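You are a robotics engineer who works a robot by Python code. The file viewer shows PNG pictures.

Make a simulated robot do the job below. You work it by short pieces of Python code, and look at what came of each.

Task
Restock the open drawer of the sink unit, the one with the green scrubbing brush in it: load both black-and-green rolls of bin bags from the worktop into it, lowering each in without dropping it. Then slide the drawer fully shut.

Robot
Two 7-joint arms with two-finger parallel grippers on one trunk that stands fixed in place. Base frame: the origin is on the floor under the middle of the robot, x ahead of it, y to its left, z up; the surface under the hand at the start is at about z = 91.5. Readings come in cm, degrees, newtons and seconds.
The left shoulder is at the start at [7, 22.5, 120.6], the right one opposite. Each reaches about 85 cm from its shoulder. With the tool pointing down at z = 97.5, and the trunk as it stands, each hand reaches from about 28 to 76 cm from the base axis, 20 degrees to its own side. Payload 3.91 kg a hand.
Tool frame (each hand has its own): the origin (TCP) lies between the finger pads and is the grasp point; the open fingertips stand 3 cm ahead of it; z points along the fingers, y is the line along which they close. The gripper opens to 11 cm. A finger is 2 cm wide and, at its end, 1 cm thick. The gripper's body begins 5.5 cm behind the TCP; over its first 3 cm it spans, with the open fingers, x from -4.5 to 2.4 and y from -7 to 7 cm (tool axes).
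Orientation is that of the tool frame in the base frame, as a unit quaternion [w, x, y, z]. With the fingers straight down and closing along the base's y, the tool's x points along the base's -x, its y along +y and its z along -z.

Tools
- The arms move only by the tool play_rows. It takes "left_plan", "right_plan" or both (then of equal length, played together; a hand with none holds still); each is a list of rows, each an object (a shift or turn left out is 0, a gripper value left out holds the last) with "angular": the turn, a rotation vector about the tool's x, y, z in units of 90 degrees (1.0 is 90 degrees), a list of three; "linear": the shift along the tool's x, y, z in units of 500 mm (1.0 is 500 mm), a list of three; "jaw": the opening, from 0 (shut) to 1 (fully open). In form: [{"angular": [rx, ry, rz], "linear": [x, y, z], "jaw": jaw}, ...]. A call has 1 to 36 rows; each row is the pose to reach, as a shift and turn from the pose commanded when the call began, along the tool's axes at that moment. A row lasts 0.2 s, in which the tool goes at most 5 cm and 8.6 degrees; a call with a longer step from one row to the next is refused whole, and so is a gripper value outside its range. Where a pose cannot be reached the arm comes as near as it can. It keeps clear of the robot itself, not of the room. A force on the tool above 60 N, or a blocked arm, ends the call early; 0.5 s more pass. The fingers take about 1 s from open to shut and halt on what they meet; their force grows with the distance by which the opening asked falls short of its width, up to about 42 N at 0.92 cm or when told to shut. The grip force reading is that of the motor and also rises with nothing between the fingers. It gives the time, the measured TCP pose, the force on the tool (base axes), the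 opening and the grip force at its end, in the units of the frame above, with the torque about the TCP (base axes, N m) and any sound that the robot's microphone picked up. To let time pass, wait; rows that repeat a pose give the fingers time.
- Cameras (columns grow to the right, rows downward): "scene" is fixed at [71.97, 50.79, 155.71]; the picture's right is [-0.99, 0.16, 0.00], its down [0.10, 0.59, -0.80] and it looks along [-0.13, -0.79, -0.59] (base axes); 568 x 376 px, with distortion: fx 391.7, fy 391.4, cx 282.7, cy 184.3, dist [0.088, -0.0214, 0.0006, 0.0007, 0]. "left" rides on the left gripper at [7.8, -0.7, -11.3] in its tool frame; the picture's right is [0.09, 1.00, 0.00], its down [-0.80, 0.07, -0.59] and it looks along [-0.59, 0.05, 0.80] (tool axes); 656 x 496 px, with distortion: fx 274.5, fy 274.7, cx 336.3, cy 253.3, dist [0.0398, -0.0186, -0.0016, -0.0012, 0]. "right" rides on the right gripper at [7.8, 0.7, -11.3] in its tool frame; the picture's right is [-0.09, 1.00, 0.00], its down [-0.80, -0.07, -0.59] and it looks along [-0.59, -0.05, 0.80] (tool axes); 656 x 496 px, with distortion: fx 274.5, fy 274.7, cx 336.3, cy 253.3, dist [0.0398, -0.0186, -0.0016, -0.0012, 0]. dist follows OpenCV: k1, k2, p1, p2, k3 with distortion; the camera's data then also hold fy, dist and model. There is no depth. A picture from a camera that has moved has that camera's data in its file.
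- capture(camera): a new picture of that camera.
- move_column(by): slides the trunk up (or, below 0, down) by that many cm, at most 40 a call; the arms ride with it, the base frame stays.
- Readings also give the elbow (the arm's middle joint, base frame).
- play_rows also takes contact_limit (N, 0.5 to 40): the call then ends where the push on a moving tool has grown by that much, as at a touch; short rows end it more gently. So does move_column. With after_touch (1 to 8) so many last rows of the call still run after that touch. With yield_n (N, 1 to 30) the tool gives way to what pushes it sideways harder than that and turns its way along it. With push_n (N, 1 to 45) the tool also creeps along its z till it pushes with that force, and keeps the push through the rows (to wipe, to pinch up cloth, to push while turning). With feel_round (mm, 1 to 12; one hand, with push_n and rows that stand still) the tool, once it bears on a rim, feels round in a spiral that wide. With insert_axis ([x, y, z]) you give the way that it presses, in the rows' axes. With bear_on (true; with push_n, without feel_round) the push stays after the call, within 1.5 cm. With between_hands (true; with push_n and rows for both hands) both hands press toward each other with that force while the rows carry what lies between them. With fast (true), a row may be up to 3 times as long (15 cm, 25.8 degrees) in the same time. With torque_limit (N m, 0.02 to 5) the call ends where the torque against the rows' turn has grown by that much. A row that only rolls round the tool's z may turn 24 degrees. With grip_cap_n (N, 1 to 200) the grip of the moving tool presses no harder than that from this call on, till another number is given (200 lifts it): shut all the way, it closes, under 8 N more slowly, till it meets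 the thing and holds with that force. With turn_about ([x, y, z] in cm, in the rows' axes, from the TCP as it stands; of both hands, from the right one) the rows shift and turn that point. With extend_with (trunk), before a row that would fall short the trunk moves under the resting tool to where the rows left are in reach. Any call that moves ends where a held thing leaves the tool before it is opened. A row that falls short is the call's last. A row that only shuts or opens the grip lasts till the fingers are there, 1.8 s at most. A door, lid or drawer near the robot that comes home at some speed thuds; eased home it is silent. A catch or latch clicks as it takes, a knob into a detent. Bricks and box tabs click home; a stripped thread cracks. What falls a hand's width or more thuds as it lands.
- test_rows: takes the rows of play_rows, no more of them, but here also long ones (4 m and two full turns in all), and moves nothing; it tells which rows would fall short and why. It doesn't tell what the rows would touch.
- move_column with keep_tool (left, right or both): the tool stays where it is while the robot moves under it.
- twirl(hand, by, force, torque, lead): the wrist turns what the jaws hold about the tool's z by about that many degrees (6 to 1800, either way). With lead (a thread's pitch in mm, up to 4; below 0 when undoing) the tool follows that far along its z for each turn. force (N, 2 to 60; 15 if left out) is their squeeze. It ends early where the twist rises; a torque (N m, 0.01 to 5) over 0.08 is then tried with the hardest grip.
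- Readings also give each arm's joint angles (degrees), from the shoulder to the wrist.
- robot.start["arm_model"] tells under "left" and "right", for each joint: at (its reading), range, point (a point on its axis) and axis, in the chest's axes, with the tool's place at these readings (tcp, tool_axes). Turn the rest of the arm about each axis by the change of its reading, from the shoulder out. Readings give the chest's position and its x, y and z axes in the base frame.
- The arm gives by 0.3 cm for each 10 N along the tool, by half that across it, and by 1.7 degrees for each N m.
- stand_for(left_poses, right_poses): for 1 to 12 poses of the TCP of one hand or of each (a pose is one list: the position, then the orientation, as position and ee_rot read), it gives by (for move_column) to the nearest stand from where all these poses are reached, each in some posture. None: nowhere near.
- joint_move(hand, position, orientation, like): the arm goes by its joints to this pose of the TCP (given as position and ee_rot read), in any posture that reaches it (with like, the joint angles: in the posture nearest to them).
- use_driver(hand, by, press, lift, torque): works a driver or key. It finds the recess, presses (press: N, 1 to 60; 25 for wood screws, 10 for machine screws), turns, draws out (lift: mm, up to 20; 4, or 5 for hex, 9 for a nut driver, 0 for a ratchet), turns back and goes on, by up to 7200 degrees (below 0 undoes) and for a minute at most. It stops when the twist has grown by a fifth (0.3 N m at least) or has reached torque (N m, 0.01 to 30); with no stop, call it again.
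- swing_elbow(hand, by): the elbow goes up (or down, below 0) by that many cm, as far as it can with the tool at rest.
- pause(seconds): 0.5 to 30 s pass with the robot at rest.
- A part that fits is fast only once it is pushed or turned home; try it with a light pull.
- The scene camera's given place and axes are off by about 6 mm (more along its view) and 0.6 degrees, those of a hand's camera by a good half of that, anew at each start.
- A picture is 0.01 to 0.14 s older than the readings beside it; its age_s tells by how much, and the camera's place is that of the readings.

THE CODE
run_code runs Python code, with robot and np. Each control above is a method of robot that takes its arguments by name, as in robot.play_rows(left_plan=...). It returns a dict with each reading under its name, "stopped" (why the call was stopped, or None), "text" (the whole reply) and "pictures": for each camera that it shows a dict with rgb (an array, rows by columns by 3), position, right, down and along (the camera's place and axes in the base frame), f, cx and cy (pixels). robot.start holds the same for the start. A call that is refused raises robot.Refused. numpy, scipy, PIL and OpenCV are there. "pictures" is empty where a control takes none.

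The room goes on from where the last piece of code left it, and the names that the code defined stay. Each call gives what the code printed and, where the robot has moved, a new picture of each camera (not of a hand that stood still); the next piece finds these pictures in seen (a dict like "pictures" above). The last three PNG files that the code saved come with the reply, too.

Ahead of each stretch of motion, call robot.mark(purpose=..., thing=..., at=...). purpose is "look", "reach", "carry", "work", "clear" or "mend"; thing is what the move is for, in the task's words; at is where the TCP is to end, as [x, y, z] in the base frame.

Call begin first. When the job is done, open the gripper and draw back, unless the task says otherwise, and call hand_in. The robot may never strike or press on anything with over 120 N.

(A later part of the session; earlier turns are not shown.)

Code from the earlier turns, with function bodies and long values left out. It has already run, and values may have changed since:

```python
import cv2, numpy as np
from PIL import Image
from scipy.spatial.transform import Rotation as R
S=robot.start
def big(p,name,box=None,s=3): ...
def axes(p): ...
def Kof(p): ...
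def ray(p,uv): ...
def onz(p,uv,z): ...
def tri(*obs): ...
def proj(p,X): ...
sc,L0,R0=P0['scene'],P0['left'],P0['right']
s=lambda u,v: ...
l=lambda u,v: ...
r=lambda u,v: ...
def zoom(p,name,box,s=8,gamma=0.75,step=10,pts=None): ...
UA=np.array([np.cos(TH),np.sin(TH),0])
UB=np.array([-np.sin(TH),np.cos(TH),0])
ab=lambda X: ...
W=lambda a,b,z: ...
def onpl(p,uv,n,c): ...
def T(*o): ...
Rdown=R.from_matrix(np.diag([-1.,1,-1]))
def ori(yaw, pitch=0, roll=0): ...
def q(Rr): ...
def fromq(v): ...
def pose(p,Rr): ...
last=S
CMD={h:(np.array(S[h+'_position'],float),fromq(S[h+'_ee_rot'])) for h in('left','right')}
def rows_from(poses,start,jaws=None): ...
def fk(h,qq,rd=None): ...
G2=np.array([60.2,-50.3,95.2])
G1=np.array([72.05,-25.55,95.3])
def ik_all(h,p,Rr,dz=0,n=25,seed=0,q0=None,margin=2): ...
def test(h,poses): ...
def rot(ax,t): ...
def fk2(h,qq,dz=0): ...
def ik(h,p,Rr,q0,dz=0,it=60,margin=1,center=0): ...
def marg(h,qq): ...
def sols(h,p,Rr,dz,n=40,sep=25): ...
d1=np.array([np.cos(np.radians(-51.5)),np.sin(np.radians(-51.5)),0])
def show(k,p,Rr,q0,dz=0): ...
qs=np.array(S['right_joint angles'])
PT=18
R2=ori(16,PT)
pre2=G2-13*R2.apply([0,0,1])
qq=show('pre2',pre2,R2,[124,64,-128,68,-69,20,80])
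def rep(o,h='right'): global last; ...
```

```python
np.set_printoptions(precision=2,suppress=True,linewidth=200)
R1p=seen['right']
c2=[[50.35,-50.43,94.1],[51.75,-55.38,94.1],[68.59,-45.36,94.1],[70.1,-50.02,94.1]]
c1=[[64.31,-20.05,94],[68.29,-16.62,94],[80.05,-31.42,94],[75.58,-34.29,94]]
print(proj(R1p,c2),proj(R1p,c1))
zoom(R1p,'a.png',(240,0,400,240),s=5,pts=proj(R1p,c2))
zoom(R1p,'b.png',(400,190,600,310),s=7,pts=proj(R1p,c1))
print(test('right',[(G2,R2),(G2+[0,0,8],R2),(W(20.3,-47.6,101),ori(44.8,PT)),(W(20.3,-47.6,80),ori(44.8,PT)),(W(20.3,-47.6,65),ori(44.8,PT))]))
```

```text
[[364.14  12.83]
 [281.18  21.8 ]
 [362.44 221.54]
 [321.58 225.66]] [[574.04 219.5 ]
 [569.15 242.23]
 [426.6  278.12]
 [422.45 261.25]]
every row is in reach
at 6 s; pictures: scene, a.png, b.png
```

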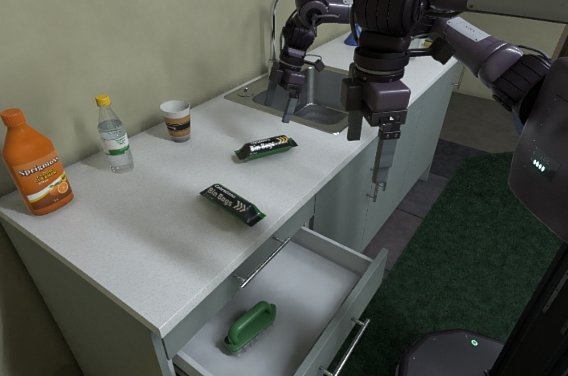

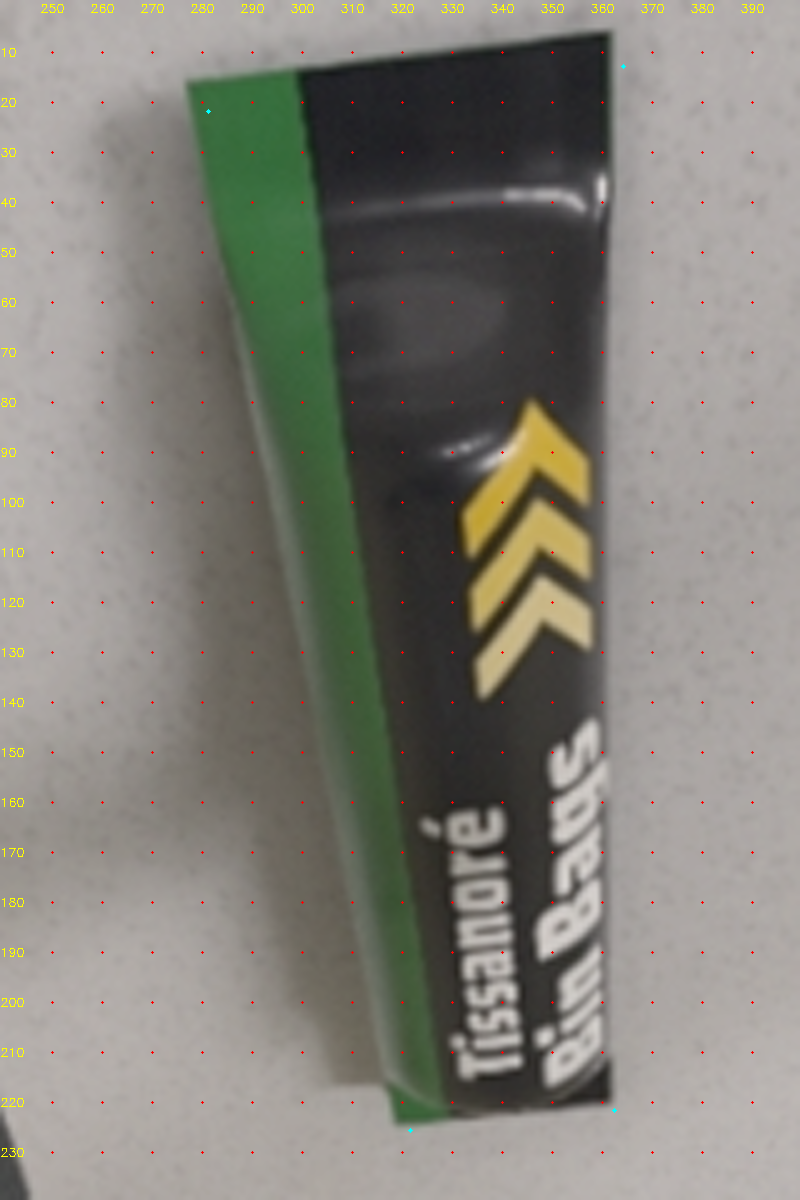

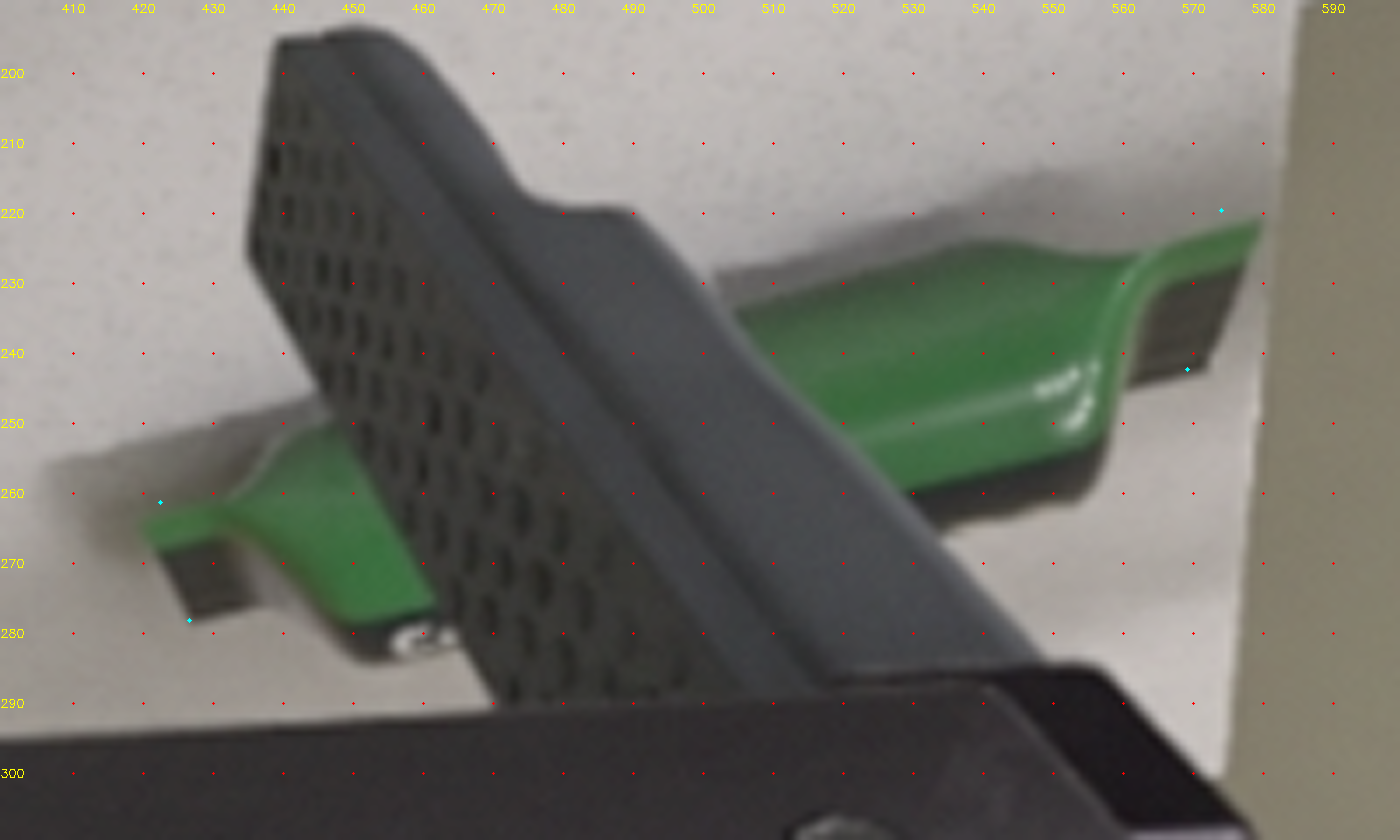

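```python
cs=[tri((R1p,uv),o1,o2)[0] for uv,o1,o2 in [((362,6),r(786,495),s(895,435)),((277,16),r(705,524),s(873,413)),((362,220),r(890,722),s(720,479)),((318.5,224),r(828,741),s(703,455))]]
print(np.array(cs),np.mean(cs,0))
cs=[onz(R1p,uv,94.1) for uv in [(362,6),(277,16),(362,220),(318.5,224)]];print(np.array(cs),np.mean(cs,0))
G2=np.r_[np.mean(cs,0)[:2],95.2]
from scipy.ndimage import gaussian_filter1d
def path(wps,v=3.5,w=7.0,blend=2.0,ramp=3):
    # wps: [x,y,z,yaw,pitch]; rounded corners, eased ends
    wps=np.array(wps,float); d=np.diff(wps,axis=0)
    cost=lambda d:np.maximum(np.linalg.norm(d[:,:3],axis=1),np.linalg.norm(d[:,3:],axis=1)*v/w)
    sx=np.r_[0,np.cumsum(cost(d))]; n=max(int(sx[-1]/0.05),20); ss=np.linspace(0,sx[-1],n)
    D=np.stack([np.interp(ss,sx,wps[:,i]) for i in range(wps.shape[1])],1)
    if len(wps)>2:
        E=np.vstack([2*D[0]-D[:0:-1],D,2*D[-1]-D[-2::-1]]); D=gaussian_filter1d(E,blend/0.05,axis=0)[n-1:2*n-1]
    sx=np.r_[0,np.cumsum(cost(np.diff(D,axis=0)))]
    for N in range(1,200):
        k=np.arange(N); sp=np.minimum(1,np.minimum(k+.6,N-k-.4)/ramp)
        if sp.sum()*v>=sx[-1]: break
    t=np.cumsum(sp)/sp.sum()*sx[-1]
    Q=np.stack([np.interp(t,sx,D[:,i]) for i in range(D.shape[1])],1)
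    return [(x[:3],ori(*x[3:])) for x in Q]
def play(poses,jaws=None,h='right',**kw):
    o=robot.play_rows(**{h+'_plan':rows_from(poses,CMD[h],jaws)},**kw)
    pm,Rm=np.array(o[h+'_position'],float),fromq(o[h+'_ee_rot'])
    ep=np.linalg.norm(pm-poses[-1][0]);er=np.degrees((Rm*poses[-1][1].inv()).magnitude())
    CMD[h]=(pm,Rm) if (o['stopped'] or ep>0.25 or er>0.8) else (np.array(poses[-1][0]),poses[-1][1])
    rep(o,h);print('off',round(ep,2),round(er,2))
    extra=[t for t in o['text'].split('\n') if not t.startswith(('left_','right_','time','trunk','chest'))]
    if extra: print(extra)
    return o
ps=path([[*pre2,16,PT],[*G2,16,PT]],v=2.5)
o=play(ps,list(np.linspace(0.97,0.72,len(ps))))
if not o['stopped'] and np.linalg.norm(o['right_ft_force'])<4:
    o=play([(G2,R2)],[0.0],grip_cap_n=25)
```

```text
[[ 50.23 -50.56  94.21]
 [ 51.66 -55.52  94.14]
 [ 68.53 -45.42  94.08]
 [ 69.95 -50.21  94.09]] [ 60.09 -50.43  94.13]
[[ 50.07 -50.64  94.1 ]
 [ 51.52 -55.64  94.1 ]
 [ 68.34 -45.49  94.1 ]
 [ 69.87 -50.43  94.1 ]] [ 59.95 -50.55  94.1 ]
t 8.0 stopped None pos [59.89, -50.49, 95.03] ab [  6.92 -78.03  95.03] F [-0.6, 0.0, -0.1] Tq [-0.02, -0.02, 0.04] open 7.95 grip 0.0 q [107.5, 59.6, -122.0, 62.4, -60.3, 19.0, 81.2] chest [0.43, -0.3, 121.17]
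off 0.19 0.07
["right joints allow a turn about the tool's z of: [100.0, -260.0]"]
t 9.8 stopped None pos [59.9, -50.39, 95.26] ab [  7.   -77.96  95.26] F [0.0, -0.2, 3.4] Tq [0.0, 0.11, 0.01] open 4.96 grip 24.5 q [107.4, 59.3, -122.0, 61.9, -60.6, 19.3, 81.1] chest [0.4, -0.27, 121.17]
off 0.18 0.36
["right joints allow a turn about the tool's z of: [100.0, -260.0]"]
at 10 s; pictures: scene, right
```

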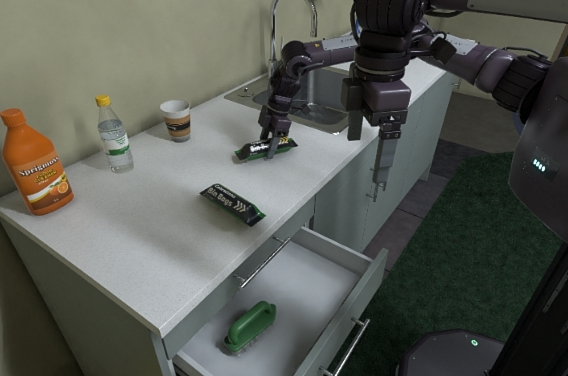

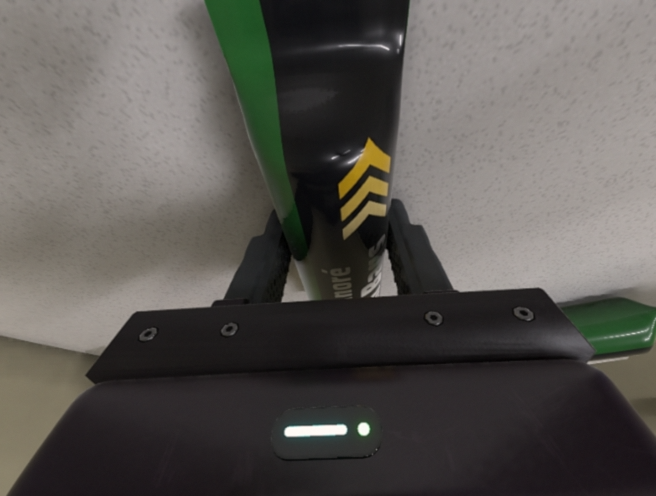

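```python
P2=W(20.3,-47.8,66.5)
robot.mark(purpose='carry',thing='first black-and-green roll of bin bags',at=[float(v) for v in P2])
ps=path([[*G2,16,PT],[*(G2+[-0.5,0.5,8]),16,PT],[*W(20.3,-47.8,103),44.8,PT],[*W(20.3,-47.8,87),44.8,PT]],v=3.5,blend=3)
for p,_ in ps: print(ab(p))
t=test('right',ps);print(t)
if t.startswith('every'): o=play(ps)
```

```text
[  6.92 -78.04  95.89]
[  6.94 -77.85  97.74]
[  7.09 -77.23 100.68]
[  8.07 -74.88 102.83]
[  9.48 -71.73 103.14]
[ 10.92 -68.55 103.14]
[ 12.35 -65.38 103.12]
[ 13.79 -62.21 103.1 ]
[ 15.22 -59.04 103.08]
[ 16.65 -55.86 103.05]
[ 18.09 -52.69 102.99]
[ 19.49 -49.59 102.36]
[ 20.21 -47.99  99.52]
[ 20.3  -47.81  96.05]
[ 20.3  -47.8   92.57]
[ 20.3  -47.8   89.55]
[ 20.3 -47.8  87.7]
[ 20.3 -47.8  87. ]
every row is in reach
t 13.9 stopped None pos [48.04, -19.51, 86.84] ab [ 20.34 -47.69  86.84] F [0.2, 1.0, -2.7] Tq [0.03, 0.03, 0.02] open 4.96 grip 24.7 q [101.2, 54.4, -121.5, 111.0, -49.0, -4.5, 98.6] chest [0.49, -0.11, 121.07]
off 0.2 0.19
["right joints allow a turn about the tool's z of: [80.0, -280.0]"]
at 14 s; pictures: scene, right
```

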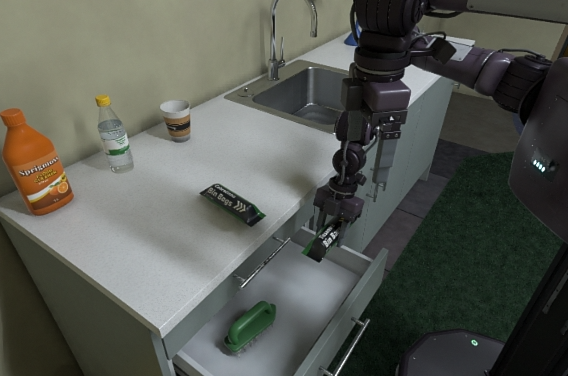

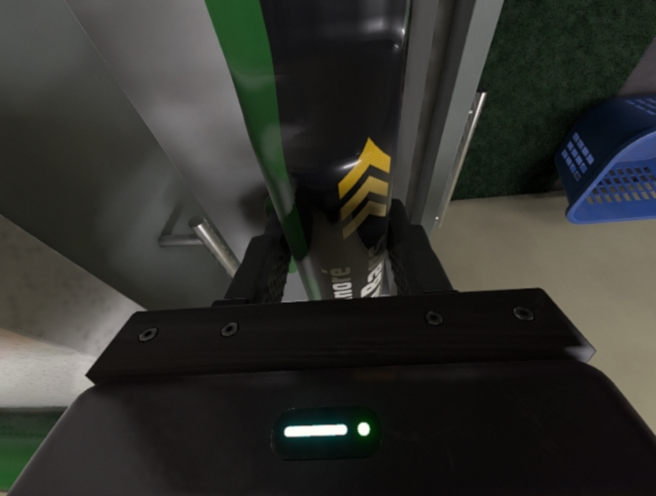

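```python
R2p=seen['right'];S2=seen['scene']
print('upper handle end',T((R2p,(195.5,221)),s(867,714),l(481,315)),T((R2p,(195.5,221)),(R0,(462,193))))
print('lower handle end',T((R2p,(481,93)),s(1103,960),l(739,46),r(1374,162)))
print('upper post base',T((R2p,(160,241)),(sc,(273,237)),l(476,370)))
def line(a,b,n=30): return np.array([W(*(np.array(a)+(np.array(b)-np.array(a))*t)) for t in np.linspace(0,1,n)])
model=np.vstack([line((5,-38.5,74.7),(62,-38.5,74.7)),line((5,-36.8,74.7),(62,-36.8,74.7)),line((9,-39.8,71),(58.5,-39.8,71)),line((9,-39.8,71),(9,-62,71),12),line((9,-39.8,63),(9,-62,63),12),line((5,-61.5,75),(62,-61.5,75)),line((20,-57.5,91.5),(65,-57.5,91.5))])
zoom(R2p,'a.png',(0,0,656,420),s=2,step=50,gamma=.55,pts=proj(R2p,model))
pm=np.array(last['right_position']);A_=ab(pm)
rollc=np.array([W(A_[0]+da,A_[1]+db,A_[2]-1.1) for da in(-9.5,9.5) for db in (-2.6,2.6)])
zoom(S2,'b.png',(260,130,410,300),s=7,gamma=.6,pts=proj(S2,np.vstack([model,rollc])))
```

```text
upper handle end (array([ 23.81, -57.92,  81.24]), [0.16, 0.16, 0.32]) (array([ 23.73, -57.83,  81.61]), [0.19, 0.19])
lower handle end (array([ 23.96, -32.88,  67.04]), [0.07, 0.28, 0.34, 0.24])
upper post base (array([ 25.81, -61.75,  81.08]), [0.27, 0.11, 0.3])
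at 14 s; pictures: a.png, b.png
```

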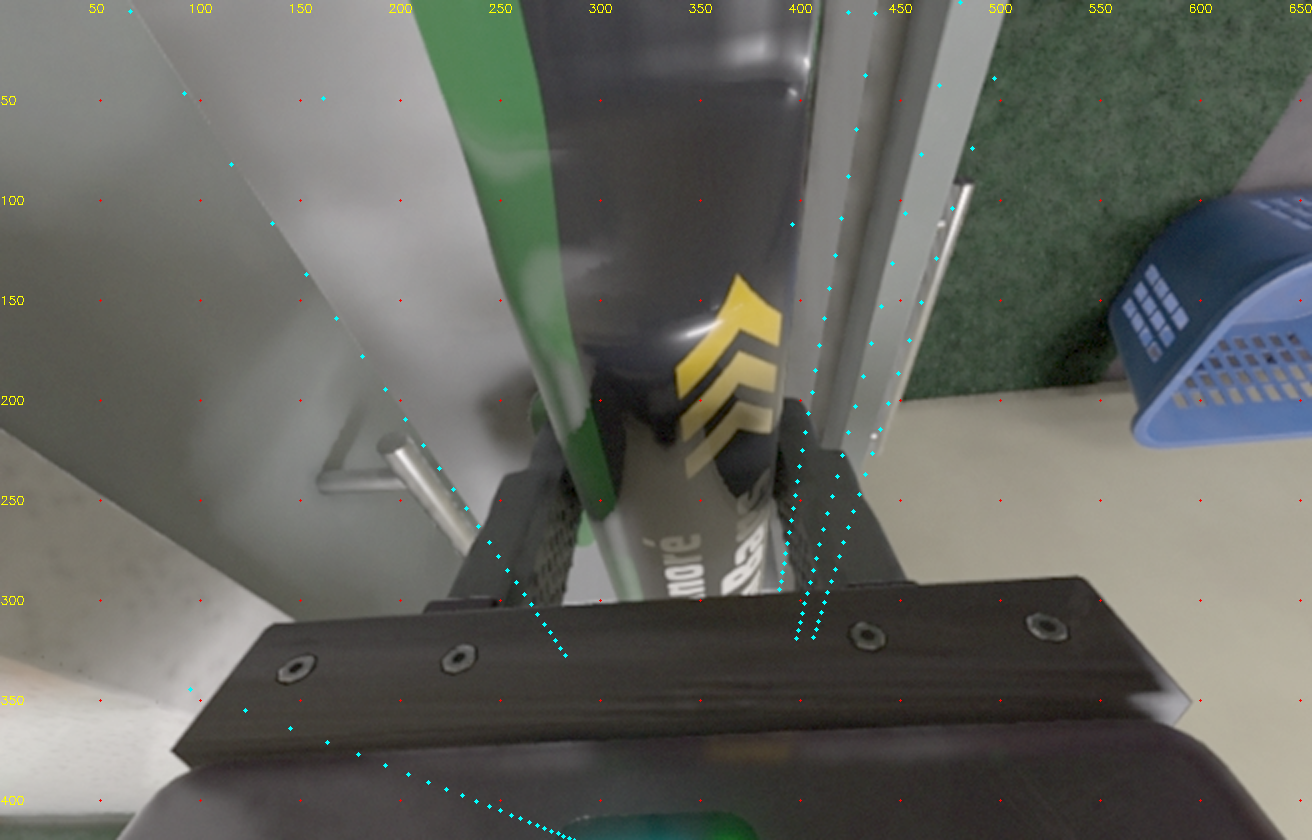

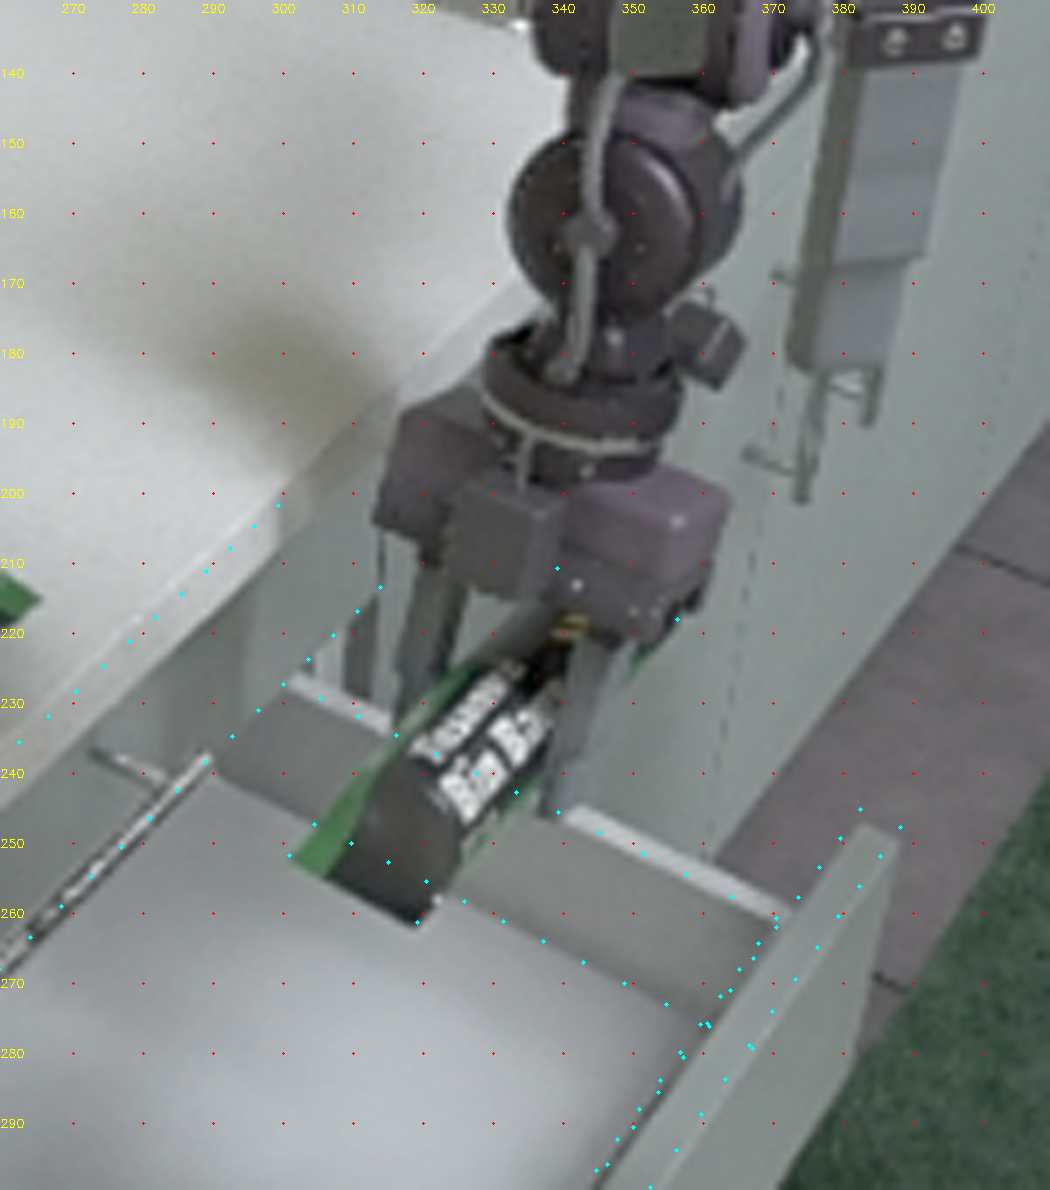

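```python
RD=ori(44.8,PT)
o=play(path([[*CMD['right'][0],44.8,PT],[*W(20.4,-47.8,69.5),44.8,PT]],v=2.6))
if not o['stopped'] and o['right_ft_force'][2]<0:
    o=play([(W(20.4,-47.8,z),RD) for z in np.arange(69.2,63.5,-0.3)],contact_limit=2.5)
```

```text
t 16.9 stopped None pos [48.28, -19.58, 69.53] ab [ 20.46 -47.91  69.53] F [-0.4, 0.3, -2.7] Tq [0.04, -0.01, 0.0] open 4.96 grip 24.7 q [75.5, 43.3, -122.7, 89.0, -28.7, -9.6, 87.0] chest [0.51, -0.11, 121.1]
off 0.13 0.09
["right joints allow a turn about the tool's z of: [100.0, -270.0]"]
t 19.9 stopped stopped in row 12 (right hand): the force on the tool changed by as much as was asked; the commanded pose now lies on the row's line, as far along as the tool got pos [48.16, -19.57, 66.43] ab [ 20.38 -47.82  66.43] F [0.5, 0.2, -1.3] Tq [0.05, -0.03, 0.03] open 4.96 grip 24.1 q [71.7, 40.0, -123.8, 83.3, -24.8, -8.4, 86.1] chest [0.44, -0.11, 121.16]
off 2.93 0.09
["right joints allow a turn about the tool's z of: [210.0, -270.0]", "stopped in row 12 (right hand): the force on the tool changed by as much as was asked; the commanded pose now lies on the row's line, as far along as the tool got"]
at 20 s; pictures: scene, right
```

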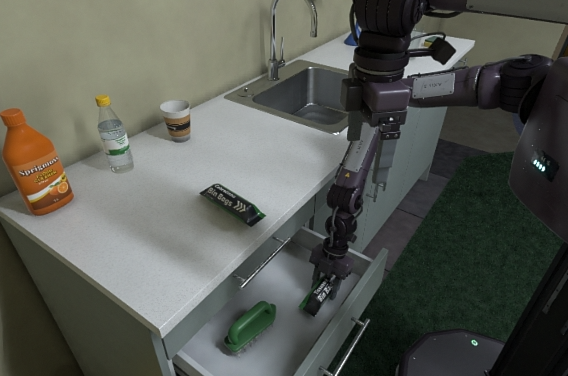

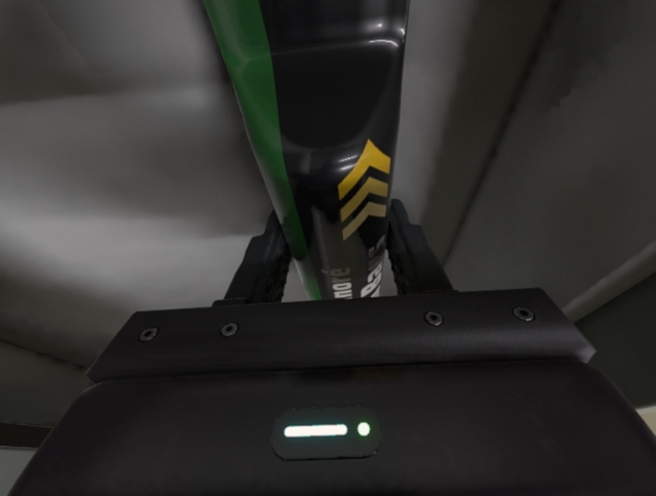

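```python
cs=[tri((R1p,(580,220.5)),(sc,(265.7,215)),l(491,476))[0],tri((R1p,(572,242.5)),(sc,(250.5,226.5)))[0],tri((R1p,(427,278)),(sc,(199,193)))[0],tri((R1p,(419.5,264)),l(320,605))[0]]
cs=np.array(cs);print(cs,cs.mean(0)); dd=cs[2:].mean(0)-cs[:2].mean(0);print(np.degrees(np.arctan2(dd[1],dd[0])),np.linalg.norm(dd))
C1=np.r_[cs.mean(0)[:2],95.2]
p0=CMD['right'][0];a0=ab(p0)
for pt,off,hh in [(18,0,8),(18,1,8),(22,0,8),(22,1,8),(22,0,11),(26,0,9)]:
    g=C1-off*d1; R1=ori(-51.5,pt); pre=g-hh*R1.apply([0,0,1])
    ps=path([[*p0,44.8,PT],[*W(a0[0],a0[1],80),44.8,PT],[*W(22,-48.5,103),-10,pt],[*pre,-51.5,pt]],v=3.5,blend=2.5)
    print(pt,off,hh,len(ps),test('right',ps+[(g,R1),(g+[0,0,6]-2*d1,R1),(W(34,-49,101),ori(0,pt)),(W(34,-47.3,99),ori(44.8,pt)),(W(41-off,-47,75),ori(44.8,pt)),(W(41-off,-47,65.7),ori(44.8,pt))]))
```

```text
[[ 64.14 -19.68  94.26]
 [ 68.23 -16.41  94.15]
 [ 80.03 -31.38  94.01]
 [ 75.88 -34.51  94.01]] [ 72.07 -25.49  94.11]
-51.68564061809061 18.989674713358237
18 0 8 21 every row is in reach
18 1 8 21 every row is in reach
22 0 8 21 every row is in reach
22 1 8 21 every row is in reach
22 0 11 21 right hand would fall short: row 17 (row 17: joint 5, 7 at its end (1 is at the shoulder); short by 0.9 cm and 3.0 degrees; another posture of the arm reaches the last pose; with extend_with the robot looks for a place from which the rows are in reach)
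26 0 9 21 right hand would fall short: row 16, 17, 18, 19, 20, 21 (row 16: joint 5, 7 at its end (1 is at the shoulder); short by 3.1 cm and 7.0 degrees; another posture of the arm reaches the last pose; with extend_with the robot looks for a place from which the rows are in reach)
at 20 s; pictures: scene
```

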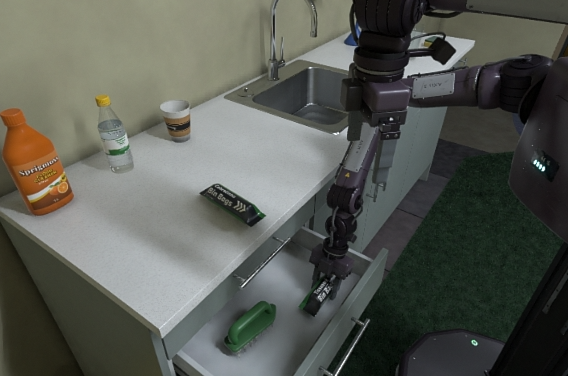

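```python
P1T=20; Y1=-51.7; G1=C1-0.5*d1; R1=ori(Y1,P1T); pre1=G1-8*R1.apply([0,0,1])
ps=path([[*p0,44.8,PT],[*W(a0[0],a0[1],80),44.8,PT],[*W(22,-48.3,103),-8,P1T],[*pre1,Y1,P1T]],v=3.5,blend=2.5)
t=test('right',ps+[(G1,R1)]);print(t)
if t.startswith('every'):
    robot.mark(purpose='clear',thing='first black-and-green roll of bin bags',at=[float(v) for v in p0])
    o=robot.play_rows(right_plan=[{'jaw':0.7}]);rep(o)
    Image.fromarray(o['pictures']['right']['rgb']).save('a.png') if 'right' in o['pictures'] else None
    if o['right_opening']>7 and np.linalg.norm(o['right_ft_force'])<4:
        robot.mark(purpose='reach',thing='second black-and-green roll of bin bags',at=[float(v) for v in G1])
        o=play(ps)
```

```text
every row is in reach
t 20.7 stopped None pos [48.16, -19.52, 66.47] ab [ 20.42 -47.79  66.47] F [0.2, 0.1, 0.5] Tq [-0.02, -0.01, -0.01] open 7.69 grip 0.1 q [71.7, 40.0, -123.8, 83.3, -24.9, -8.3, 86.1] chest [0.42, -0.1, 121.16]
t 25.4 stopped None pos [70.35, -22.83, 102.78] ab [ 33.83 -65.77 102.78] F [0.4, 0.1, 0.5] Tq [0.02, 0.01, -0.03] open 7.69 grip 0.0 q [103.9, 4.5, -121.1, 30.8, -81.5, 13.0, 167.1] chest [0.6, 0.01, 121.12]
off 0.32 0.25
["right joints allow a turn about the tool's z of: [10.0, -350.0]"]
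at 25 s; pictures: scene, right
```

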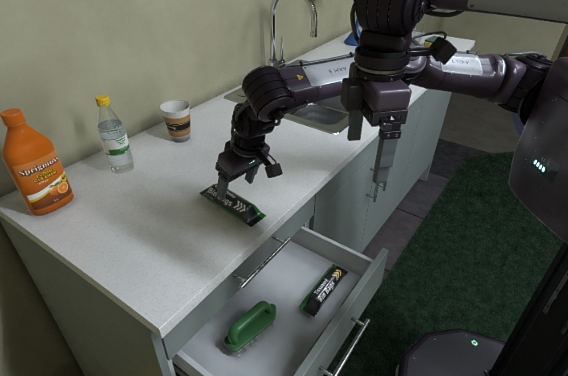

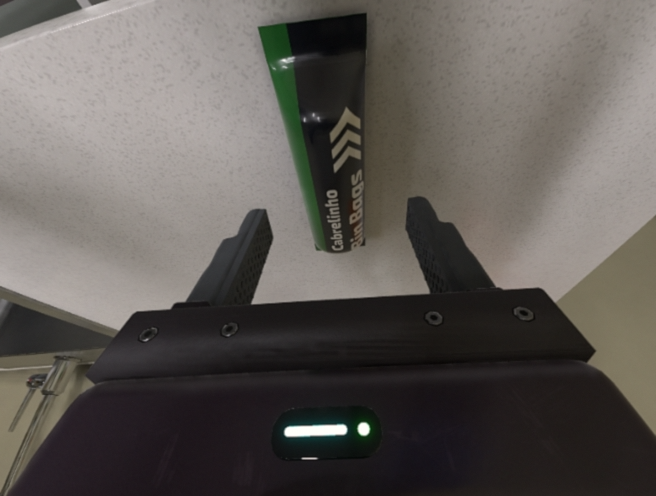

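```python
R3p=seen['right'];S3=seen['scene']
cs=np.array([onz(R3p,uv,94.1) for uv in [(258,27),(366.5,12),(365.5,245),(315,249.5)]]);print(cs,cs.mean(0))
dd=cs[2:].mean(0)-cs[:2].mean(0);yy=np.degrees(np.arctan2(dd[1],dd[0]));print(yy,np.linalg.norm(dd))
print('placed roll',[ab(onz(S3,uv,65.3)) for uv in [(298.5,307.5),(314,316),(348,271),(334,264)]])
Cn=np.r_[cs.mean(0)[:2],95.2]
if np.linalg.norm(Cn-C1)<0.8 and abs(yy-Y1)<2:
    G1=Cn-0.4*d1
    ps=path([[*CMD['right'][0],Y1,P1T],[*G1,Y1,P1T]],v=2.2)
    t=test('right',ps);print(t)
    if t.startswith('every'):
        o=play(ps)
        if not o['stopped'] and np.linalg.norm(o['right_ft_force'])<4:
            o=play([(G1,R1)],[0.0],grip_cap_n=25)
```

```text
[[ 63.97 -19.65  94.1 ]
 [ 67.99 -16.36  94.1 ]
 [ 79.77 -31.14  94.1 ]
 [ 75.65 -34.59  94.1 ]] [ 71.84 -25.44  94.1 ]
-51.71203728099366 18.933145333701315
placed roll [array([ 30.63, -49.89,  65.3 ]), array([ 30.4 , -45.11,  65.3 ]), array([ 11.43, -45.07,  65.3 ]), array([ 11.49, -49.77,  65.3 ])]
every row is in reach
t 27.7 stopped None pos [71.75, -25.12, 95.05] ab [ 33.21 -68.38  95.05] F [0.7, 0.0, -0.2] Tq [0.01, -0.01, 0.0] open 7.69 grip 0.1 q [94.4, 1.2, -129.1, 20.2, -73.5, 18.8, 166.1] chest [0.61, 0.03, 121.09]
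off 0.22 0.67
["right joints allow a turn about the tool's z of: [10.0, -350.0]"]
t 29.7 stopped None pos [71.79, -25.13, 95.1] ab [ 33.23 -68.42  95.1 ] F [0.7, -1.0, 0.4] Tq [0.04, 0.03, -0.03] open 4.97 grip 24.9 q [94.3, 1.4, -128.2, 20.1, -73.7, 18.0, 165.7] chest [0.63, 0.01, 121.08]
off 0.22 0.82
["right joints allow a turn about the tool's z of: [10.0, -350.0]"]
at 30 s; pictures: scene, right
```

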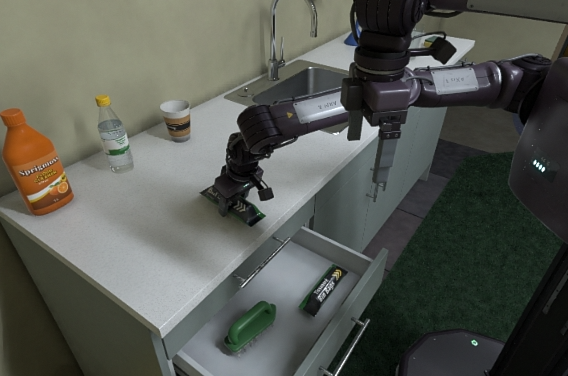

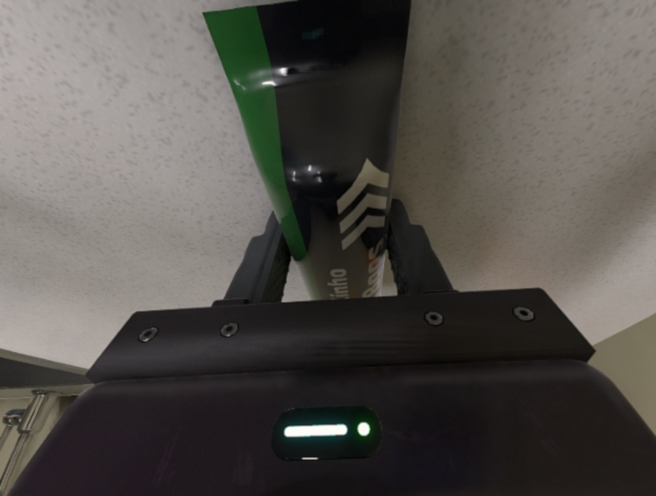

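```python
P1=W(41.0,-47.0,66.3); RD1=ori(44.8,P1T); g=CMD['right'][0]
robot.mark(purpose='carry',thing='second black-and-green roll of bin bags',at=[float(v) for v in P1])
ps=path([[*g,Y1,P1T],[*(g+[0,0,6]-1.5*d1),Y1,P1T],[*W(29.5,-47.5,100.5),44.8,P1T],[*W(41,-47.2,80),44.8,P1T],[*W(41,-47.0,75),44.8,P1T]],v=3.3,blend=2.3)
for p,Rr in ps:
    ends=[ab(p+R.from_euler('z',0).apply((Rr*R1.inv()).apply(k*d1)))[1] for k in(-9.2,9.8)]
    print(ab(p),np.array(ends))
t=test('right',ps+[(W(41,-47,65.5),RD1)]);print(t)
if t.startswith('every'): o=play(ps)
```

```text
[ 33.25 -68.26  95.74] [-59.11 -78.  ]
[ 33.29 -67.81  97.44] [-58.67 -77.56]
[ 33.3  -66.82 100.11] [-57.64 -76.58]
[ 33.05 -65.19 101.01] [-55.99 -74.98]
[ 32.76 -63.77 101.  ] [-54.69 -73.44]
[ 32.48 -62.36 100.96] [-53.53 -71.76]
[ 32.2  -60.95 100.92] [-52.51 -69.95]
[ 31.92 -59.55 100.87] [-51.61 -68.  ]
[ 31.63 -58.14 100.83] [-50.82 -65.93]
[ 31.35 -56.73 100.79] [-50.15 -63.74]
[ 31.07 -55.32 100.74] [-49.58 -61.44]
[ 30.79 -53.91 100.7 ] [-49.08 -59.06]
[ 30.5  -52.51 100.65] [-48.67 -56.6 ]
[ 30.22 -51.1  100.61] [-48.3  -54.07]
[ 29.94 -49.69 100.56] [-47.98 -51.51]
[ 29.84 -48.28 100.21] [-47.69 -48.91]
[ 31.11 -47.5   97.64] [-47.5  -47.49]
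[ 32.72 -47.42  94.76] [-47.45 -47.38]
[ 34.33 -47.37  91.89] [-47.41 -47.34]
[ 35.95 -47.33  89.01] [-47.36 -47.3 ]
[ 37.56 -47.29  86.13] [-47.32 -47.26]
[ 39.15 -47.25  83.25] [-47.28 -47.21]
[ 40.46 -47.18  80.23] [-47.22 -47.15]
[ 40.93 -47.09  77.41] [-47.13 -47.06]
[ 40.99 -47.03  75.66] [-47.06 -46.99]
[ 41. -47.  75.] [-47.03 -46.97]
every row is in reach
t 35.4 stopped None pos [61.8, -4.68, 74.85] ab [ 40.55 -46.87  74.85] F [0.2, 0.6, -2.4] Tq [-0.01, 0.06, 0.01] open 4.97 grip 24.0 q [78.7, 11.9, -117.8, 57.2, -38.5, 3.6, 96.4] chest [0.61, 0.03, 121.08]
off 0.49 0.33
["right joints allow a turn about the tool's z of: [190.0, -290.0]"]
at 35 s; pictures: scene, right
```

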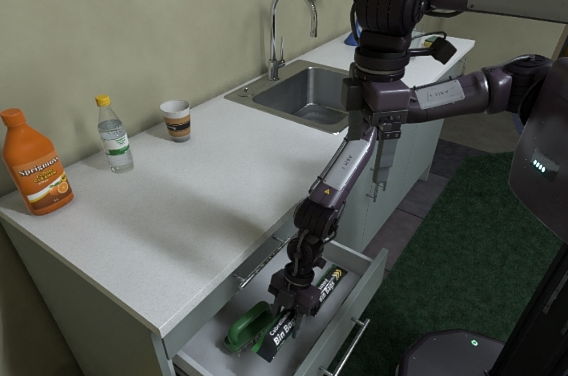

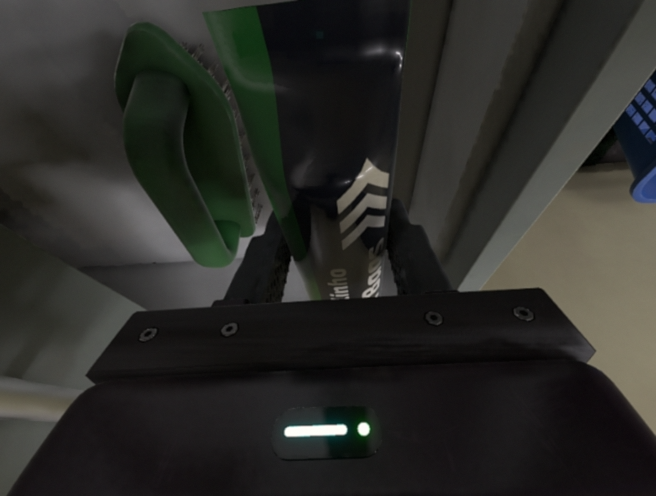

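```python
R4p=seen['right'];S4=seen['scene']
print('bristle tips',[ab(onz(R4p,uv,62.9)) for uv in [(200,47),(228,90),(248,150),(260,210)]])
print('body edge',[ab(onz(R4p,uv,65.3)) for uv in [(135,22),(210,72),(238,130),(253,230)]])
print('handle',[ab(onz(R4p,uv,69.5)) for uv in [(186,100),(190,170),(232,258)]])
print('front inner top',[ab(onz(R4p,uv,74.7)) for uv in [(643,0),(460,285)]])
print('held roll near end',[ab(onz(R4p,uv,74.85-1.0)) for uv in [(202,12)]])
zoom(S4,'a.png',(200,230,400,376),s=6,gamma=.6); zoom(R4p,'b.png',(60,0,656,330),s=2,step=50,gamma=.5)
```

```text
bristle tips [array([ 35.8 , -54.19,  62.9 ]), array([ 38.29, -53.53,  62.9 ]), array([ 42.92, -53.83,  62.9 ]), array([ 49.99, -55.09,  62.9 ])]
body edge [array([ 33.73, -55.84,  65.3 ]), array([ 36.18, -53.22,  65.3 ]), array([ 39.7, -53. ,  65.3]), array([ 50.24, -55.57,  65.3 ])]
handle [array([ 35.53, -53.1 ,  69.5 ]), array([ 39.36, -54.99,  69.5 ]), array([ 48.78, -56.32,  69.5 ])]
front inner top [array([ 31.79, -39.01,  74.7 ]), array([ 45.91, -39.02,  74.7 ])]
held roll near end [array([ 31.45, -49.24,  73.85])]
at 35 s; pictures: a.png, b.png
```

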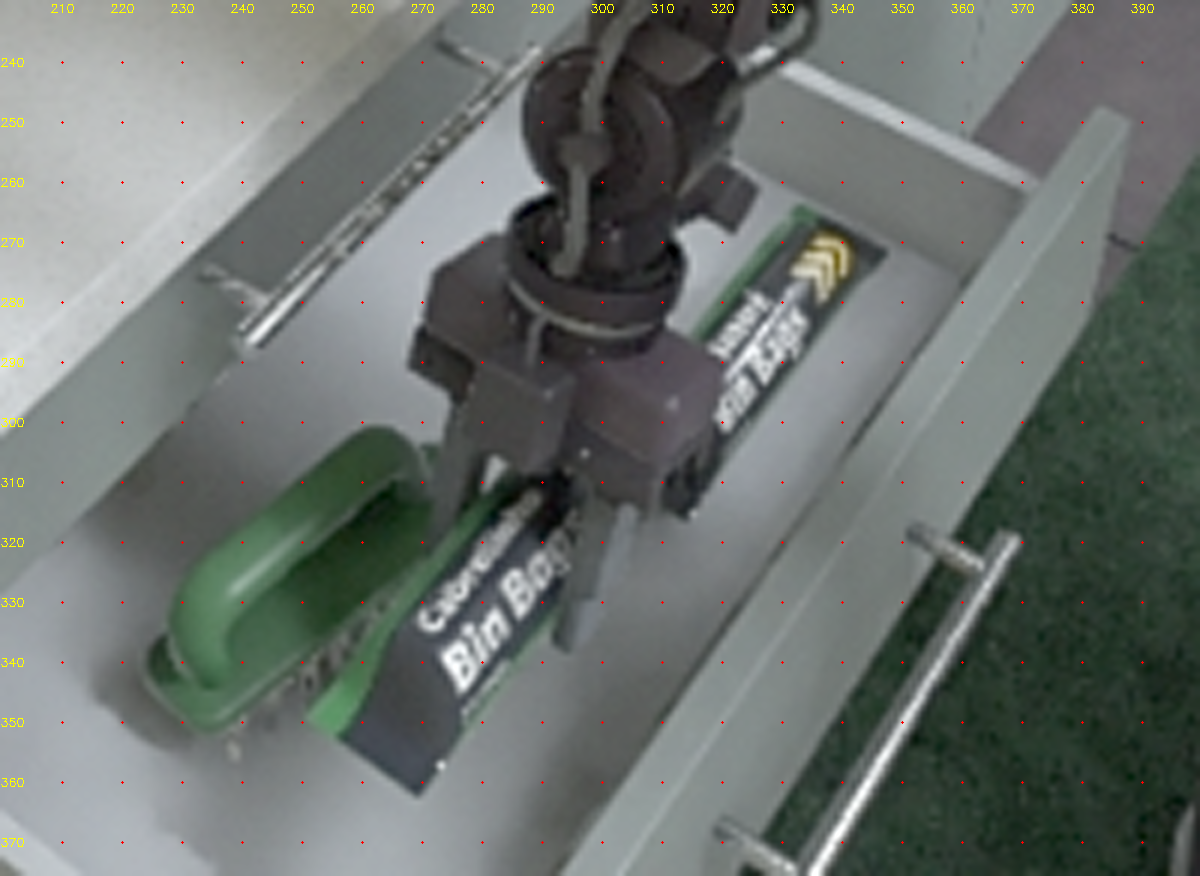

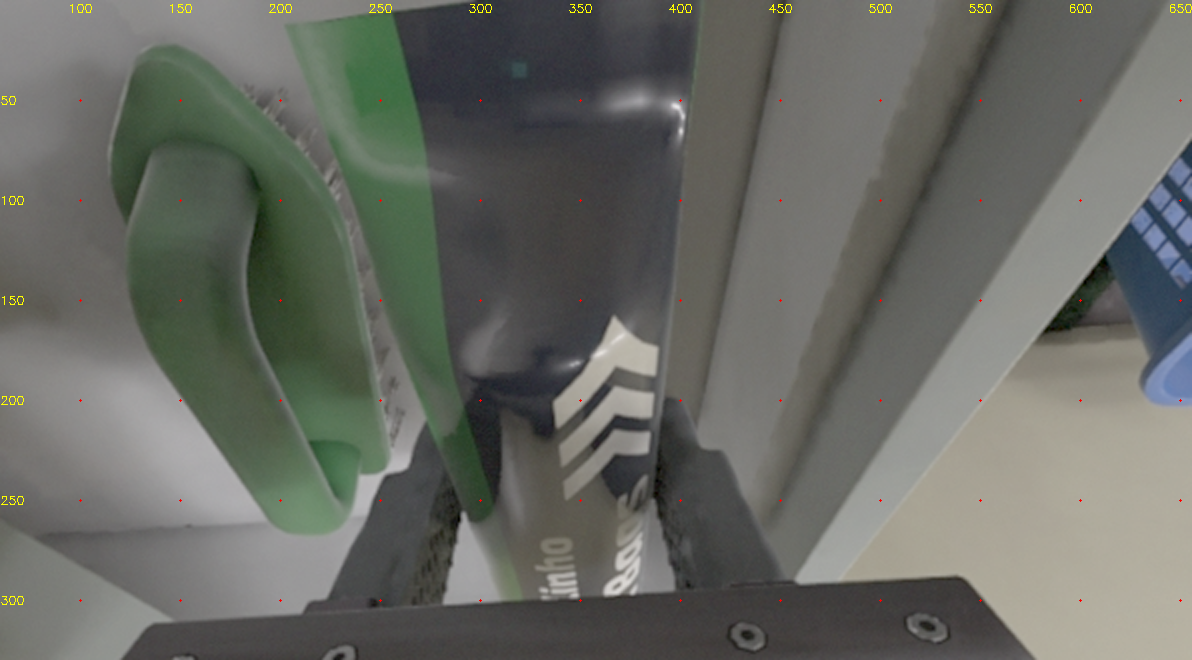

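```python
o=play(path([[*CMD['right'][0],44.8,P1T],[*W(41.2,-46.9,67.9),44.8,P1T]],v=2.0))
if not o['stopped'] and o['right_ft_force'][2]<0:
    o=play([(W(41.2,-46.9,z),RD1) for z in np.arange(67.6,64.9,-0.3)],contact_limit=2.5)
```

```text
t 37.8 stopped None pos [62.24, -4.33, 67.89] ab [ 41.11 -46.93  67.89] F [-1.0, 0.6, -1.9] Tq [-0.02, 0.01, 0.0] open 4.97 grip 24.6 q [68.5, 3.0, -119.5, 37.7, -33.7, 8.5, 91.2] chest [0.61, 0.04, 121.08]
off 0.09 0.25
["right joints allow a turn about the tool's z of: [200.0, -290.0]"]
t 39.7 stopped stopped in row 7 (right hand): the force on the tool changed by as much as was asked; the commanded pose now lies on the row's line, as far along as the tool got pos [62.17, -4.23, 66.42] ab [ 41.13 -46.81  66.42] F [-0.6, 0.0, -2.5] Tq [-0.02, 0.04, -0.02] open 4.97 grip 24.5 q [65.9, 0.5, -120.1, 32.1, -32.7, 10.2, 90.1] chest [0.61, 0.05, 121.08]
off 1.23 0.39
["right joints allow a turn about the tool's z of: [200.0, -280.0]", "stopped in row 7 (right hand): the force on the tool changed by as much as was asked; the commanded pose now lies on the row's line, as far along as the tool got"]
at 40 s; pictures: scene, right
```

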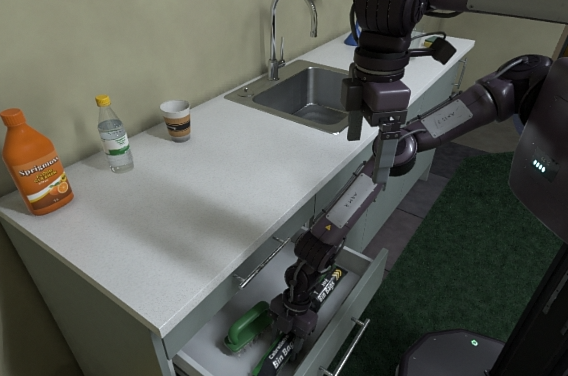

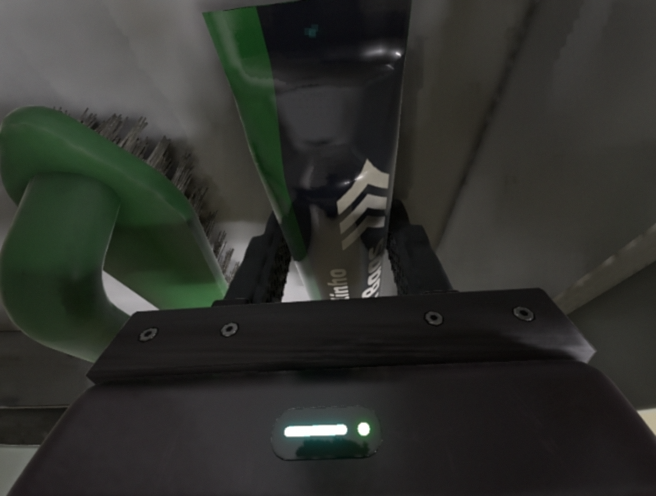

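```python
def boxpts(x,y,z,st=0.7):
    g=[np.linspace(a,b,max(2,int((b-a)/st)+1)) for a,b in (x,y,z)]
    return np.stack(np.meshgrid(*g),-1).reshape(-1,3)
def hand(op):
    f=np.vstack([boxpts((-1,1),(op/2,op/2+1.3),(-5.5,3)),boxpts((-1,1),(-op/2-1.3,-op/2),(-5.5,3))])
    b=np.vstack([boxpts((-2.4,2.4),(-6.4,6.4),(-11,-5.5)),boxpts((-4.6,-2),(-2.5,2.5),(-11.5,-6.5)),boxpts((6.5,10),(-1.7,3),(-15.2,-11)),boxpts((-5,5),(-4.5,4.5),(-24,-14.5),1.2),boxpts((-3.7,3.7),(-3.7,3.7),(-14.5,-11),1.2)])
    return f,b
def obst(sh):
    return dict(worktop=((-100,65),(-120,-57.3),(88.3,91.7)),upfront=((-100,63),(-120,-61.5),(75,89)),uphandle=((23.6,43.3),(-61.6,-57.2),(80.5,82)),
      front=((4.5,62.3),(-38.8-sh,-36.7-sh),(59.5,74.9)),handle=((23.8,43.2),(-36.7-sh,-32.3-sh),(66.3,68)),sideA=((7.6,9.2),(-62,-38.8-sh),(61,71.2)),brush=((33.5,50.3),(-61-sh,-54.8-sh),(63,70.5)))
def clear(p,Rr,op,sh=0):
    f,b=hand(op);res={}
    for nm,pts in (('f',f),('b',b)):
        X=p+Rr.apply(pts);X=np.stack([X@UA,X@UB,X[:,2]],1)
        for k,bx in obst(sh).items():
            lo,hi=np.array(bx).T; res[nm+':'+k]=round(float(np.linalg.norm(np.maximum(0,np.maximum(lo-X,X-hi)),axis=1).min()),1)
    return sorted(res.items(),key=lambda t:t[1])
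p0=CMD['right'][0];a0=ab(p0)
YP,PP=-28,60; RP=ori(YP,PP); f,_=hand(0); tip=RP.apply(f); k=np.argmin(tip@UB); tipo=ab(tip[k]);print('tip offset',tipo)
AP,ZP=30.0,72.2
Bc=-36.8-tipo[1]; Be=-61.6-tipo[1]; print(Bc,Be)
print('end',clear(W(AP,Be,ZP),RP,0,24.8)[:6])
out=path([[*p0,44.8,P1T],[*W(a0[0]-1.5,a0[1],78),44.8,P1T],[*W(37,-43,83),28,27],[*W(32,-30,82),-12,48],[*W(AP,Bc+2.2,ZP),YP,PP]],v=3.3,w=7.2,blend=2.2)
qq=np.array(last['right_joint angles'])
for p,Rr in out:
    e,qq,P=ik('right',p,Rr,qq,it=25,center=600)
    print(ab(p),clear(p,Rr,6.6 if p[2]<78 else 3)[:3],round(e,1),qq.round(),ab(P[3]).round(),ab(P[4]).round())
print(test('right',out+[(W(AP,b,ZP),RP) for b in (-35,-42,-50,Be-1.5)]))
```

```text
tip offset [-0.33 -3.34 -0.63]
-33.45605436603095 -58.25605436603095
end [('f:front', 0.0), ('b:uphandle', 1.7), ('f:handle', 1.8), ('f:upfront', 2.9), ('b:upfront', 4.8), ('b:front', 5.2)]
[ 41.05 -46.81  67.07] [('b:front', 1.6), ('b:brush', 1.8), ('f:front', 3.4)] 0.0 [  66.    1. -118.   33.  -34.   10.   89.] [  9. -39. 108.] [ 32. -46.  92.]
[ 40.83 -46.81  68.79] [('b:front', 1.6), ('b:brush', 3.1), ('f:front', 3.4)] 0.0 [  69.    5. -115.   40.  -37.    6.   88.] [  8. -41. 109.] [ 32. -46.  94.]
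[ 40.46 -46.81  71.6 ] [('b:front', 1.9), ('f:front', 3.4), ('f:brush', 3.4)] 0.0 [  72.   10. -112.   48.  -40.    3.   89.] [  7. -43. 111.] [ 31. -46.  96.]
[ 40.03 -46.77  74.83] [('f:front', 3.4), ('f:brush', 3.6), ('b:uphandle', 4.0)] 0.0 [  75.   14. -109.   56.  -43.   -0.   90.] [  5. -45. 112.] [ 31. -47. 100.]
[ 39.37 -46.31  77.98] [('f:front', 2.9), ('b:worktop', 4.7), ('b:uphandle', 4.7)] 0.0 [  77.   19. -106.   65.  -46.   -4.   94.] [  4. -46. 114.] [ 30. -47. 103.]
[ 38.32 -44.9   80.46] [('f:front', 4.1), ('b:worktop', 6.2), ('b:uphandle', 7.1)] 0.0 [  78.   24. -102.   76.  -48.  -13.  102.] [  1. -48. 114.] [ 28. -45. 105.]
[ 37.33 -43.33  82.13] [('f:front', 4.5), ('b:worktop', 7.9), ('b:uphandle', 9.7)] 0.0 [  77.   28. -100.   85.  -48.  -21.  110.] [ -0. -48. 114.] [ 26. -43. 106.]
[ 36.44 -41.5   82.78] [('f:front', 4.8), ('b:worktop', 10.1), ('b:front', 11.5)] 0.0 [ 75.  29. -98.  92. -49. -30. 119.] [ -1. -49. 113.] [ 25. -41. 106.]
[ 35.64 -39.47  82.73] [('f:front', 4.8), ('b:front', 11.2), ('f:handle', 11.7)] 0.0 [ 72.  29. -97.  97. -49. -40. 126.] [ -2. -48. 112.] [ 24. -38. 105.]
[ 34.86 -37.43  82.57] [('f:front', 4.7), ('b:front', 10.7), ('f:handle', 11.6)] 0.0 [ 69.  27. -96. 100. -51. -50. 134.] [ -1. -48. 111.] [ 24. -35. 104.]
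[ 34.07 -35.38  82.41] [('f:front', 4.6), ('b:front', 10.2), ('f:handle', 11.5)] 0.0 [ 63.  25. -92. 101. -55. -62. 141.] [ -1. -46. 108.] [ 24. -32. 103.]
[ 33.28 -33.33  82.25] [('f:front', 4.5), ('b:front', 10.2), ('f:handle', 11.4)] 0.0 [ 54.  21. -86. 101. -59. -75. 146.] [ -1. -44. 104.] [ 24. -29. 102.]
[ 32.5  -31.43  81.9 ] [('f:front', 4.8), ('b:front', 10.8), ('f:handle', 11.1)] 0.0 [ 46.  18. -82. 101. -57. -87. 145.] [ -1. -41. 101.] [ 23. -26. 100.]
[ 31.74 -30.44  80.32] [('f:front', 4.4), ('f:handle', 9.6), ('b:front', 10.6)] 0.0 [ 46.  16. -88.  98. -48. -94. 146.] [ -0. -40. 100.] [ 23. -24.  97.]
[ 31.04 -30.61  77.27] [('f:front', 2.0), ('f:handle', 6.7), ('b:front', 9.2)] 0.0 [ 47.  13. -96.  92. -39. -97. 149.] [  1. -40. 100.] [ 23. -22.  93.]
[ 30.47 -30.96  74.53] [('f:front', 1.2), ('f:handle', 4.1), ('b:front', 8.0)] 0.0 [  48.   10. -103.   85.  -31.  -98.  150.] [  2. -38. 100.] [ 23. -21.  90.]
[ 30.13 -31.17  72.83] [('f:front', 1.2), ('f:handle', 2.4), ('b:front', 7.4)] 0.0 [  47.    7. -106.   80.  -26.  -99.  149.] [  3. -38. 100.] [ 23. -21.  87.]
[ 30.   -31.26  72.2 ] [('f:front', 1.1), ('f:handle', 1.8), ('b:handle', 7.1)] 0.0 [  47.    6. -108.   79.  -22.  -99.  147.] [  3. -37. 100.] [ 23. -21.  87.]
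every row is in reach
at 40 s; pictures: scene
```

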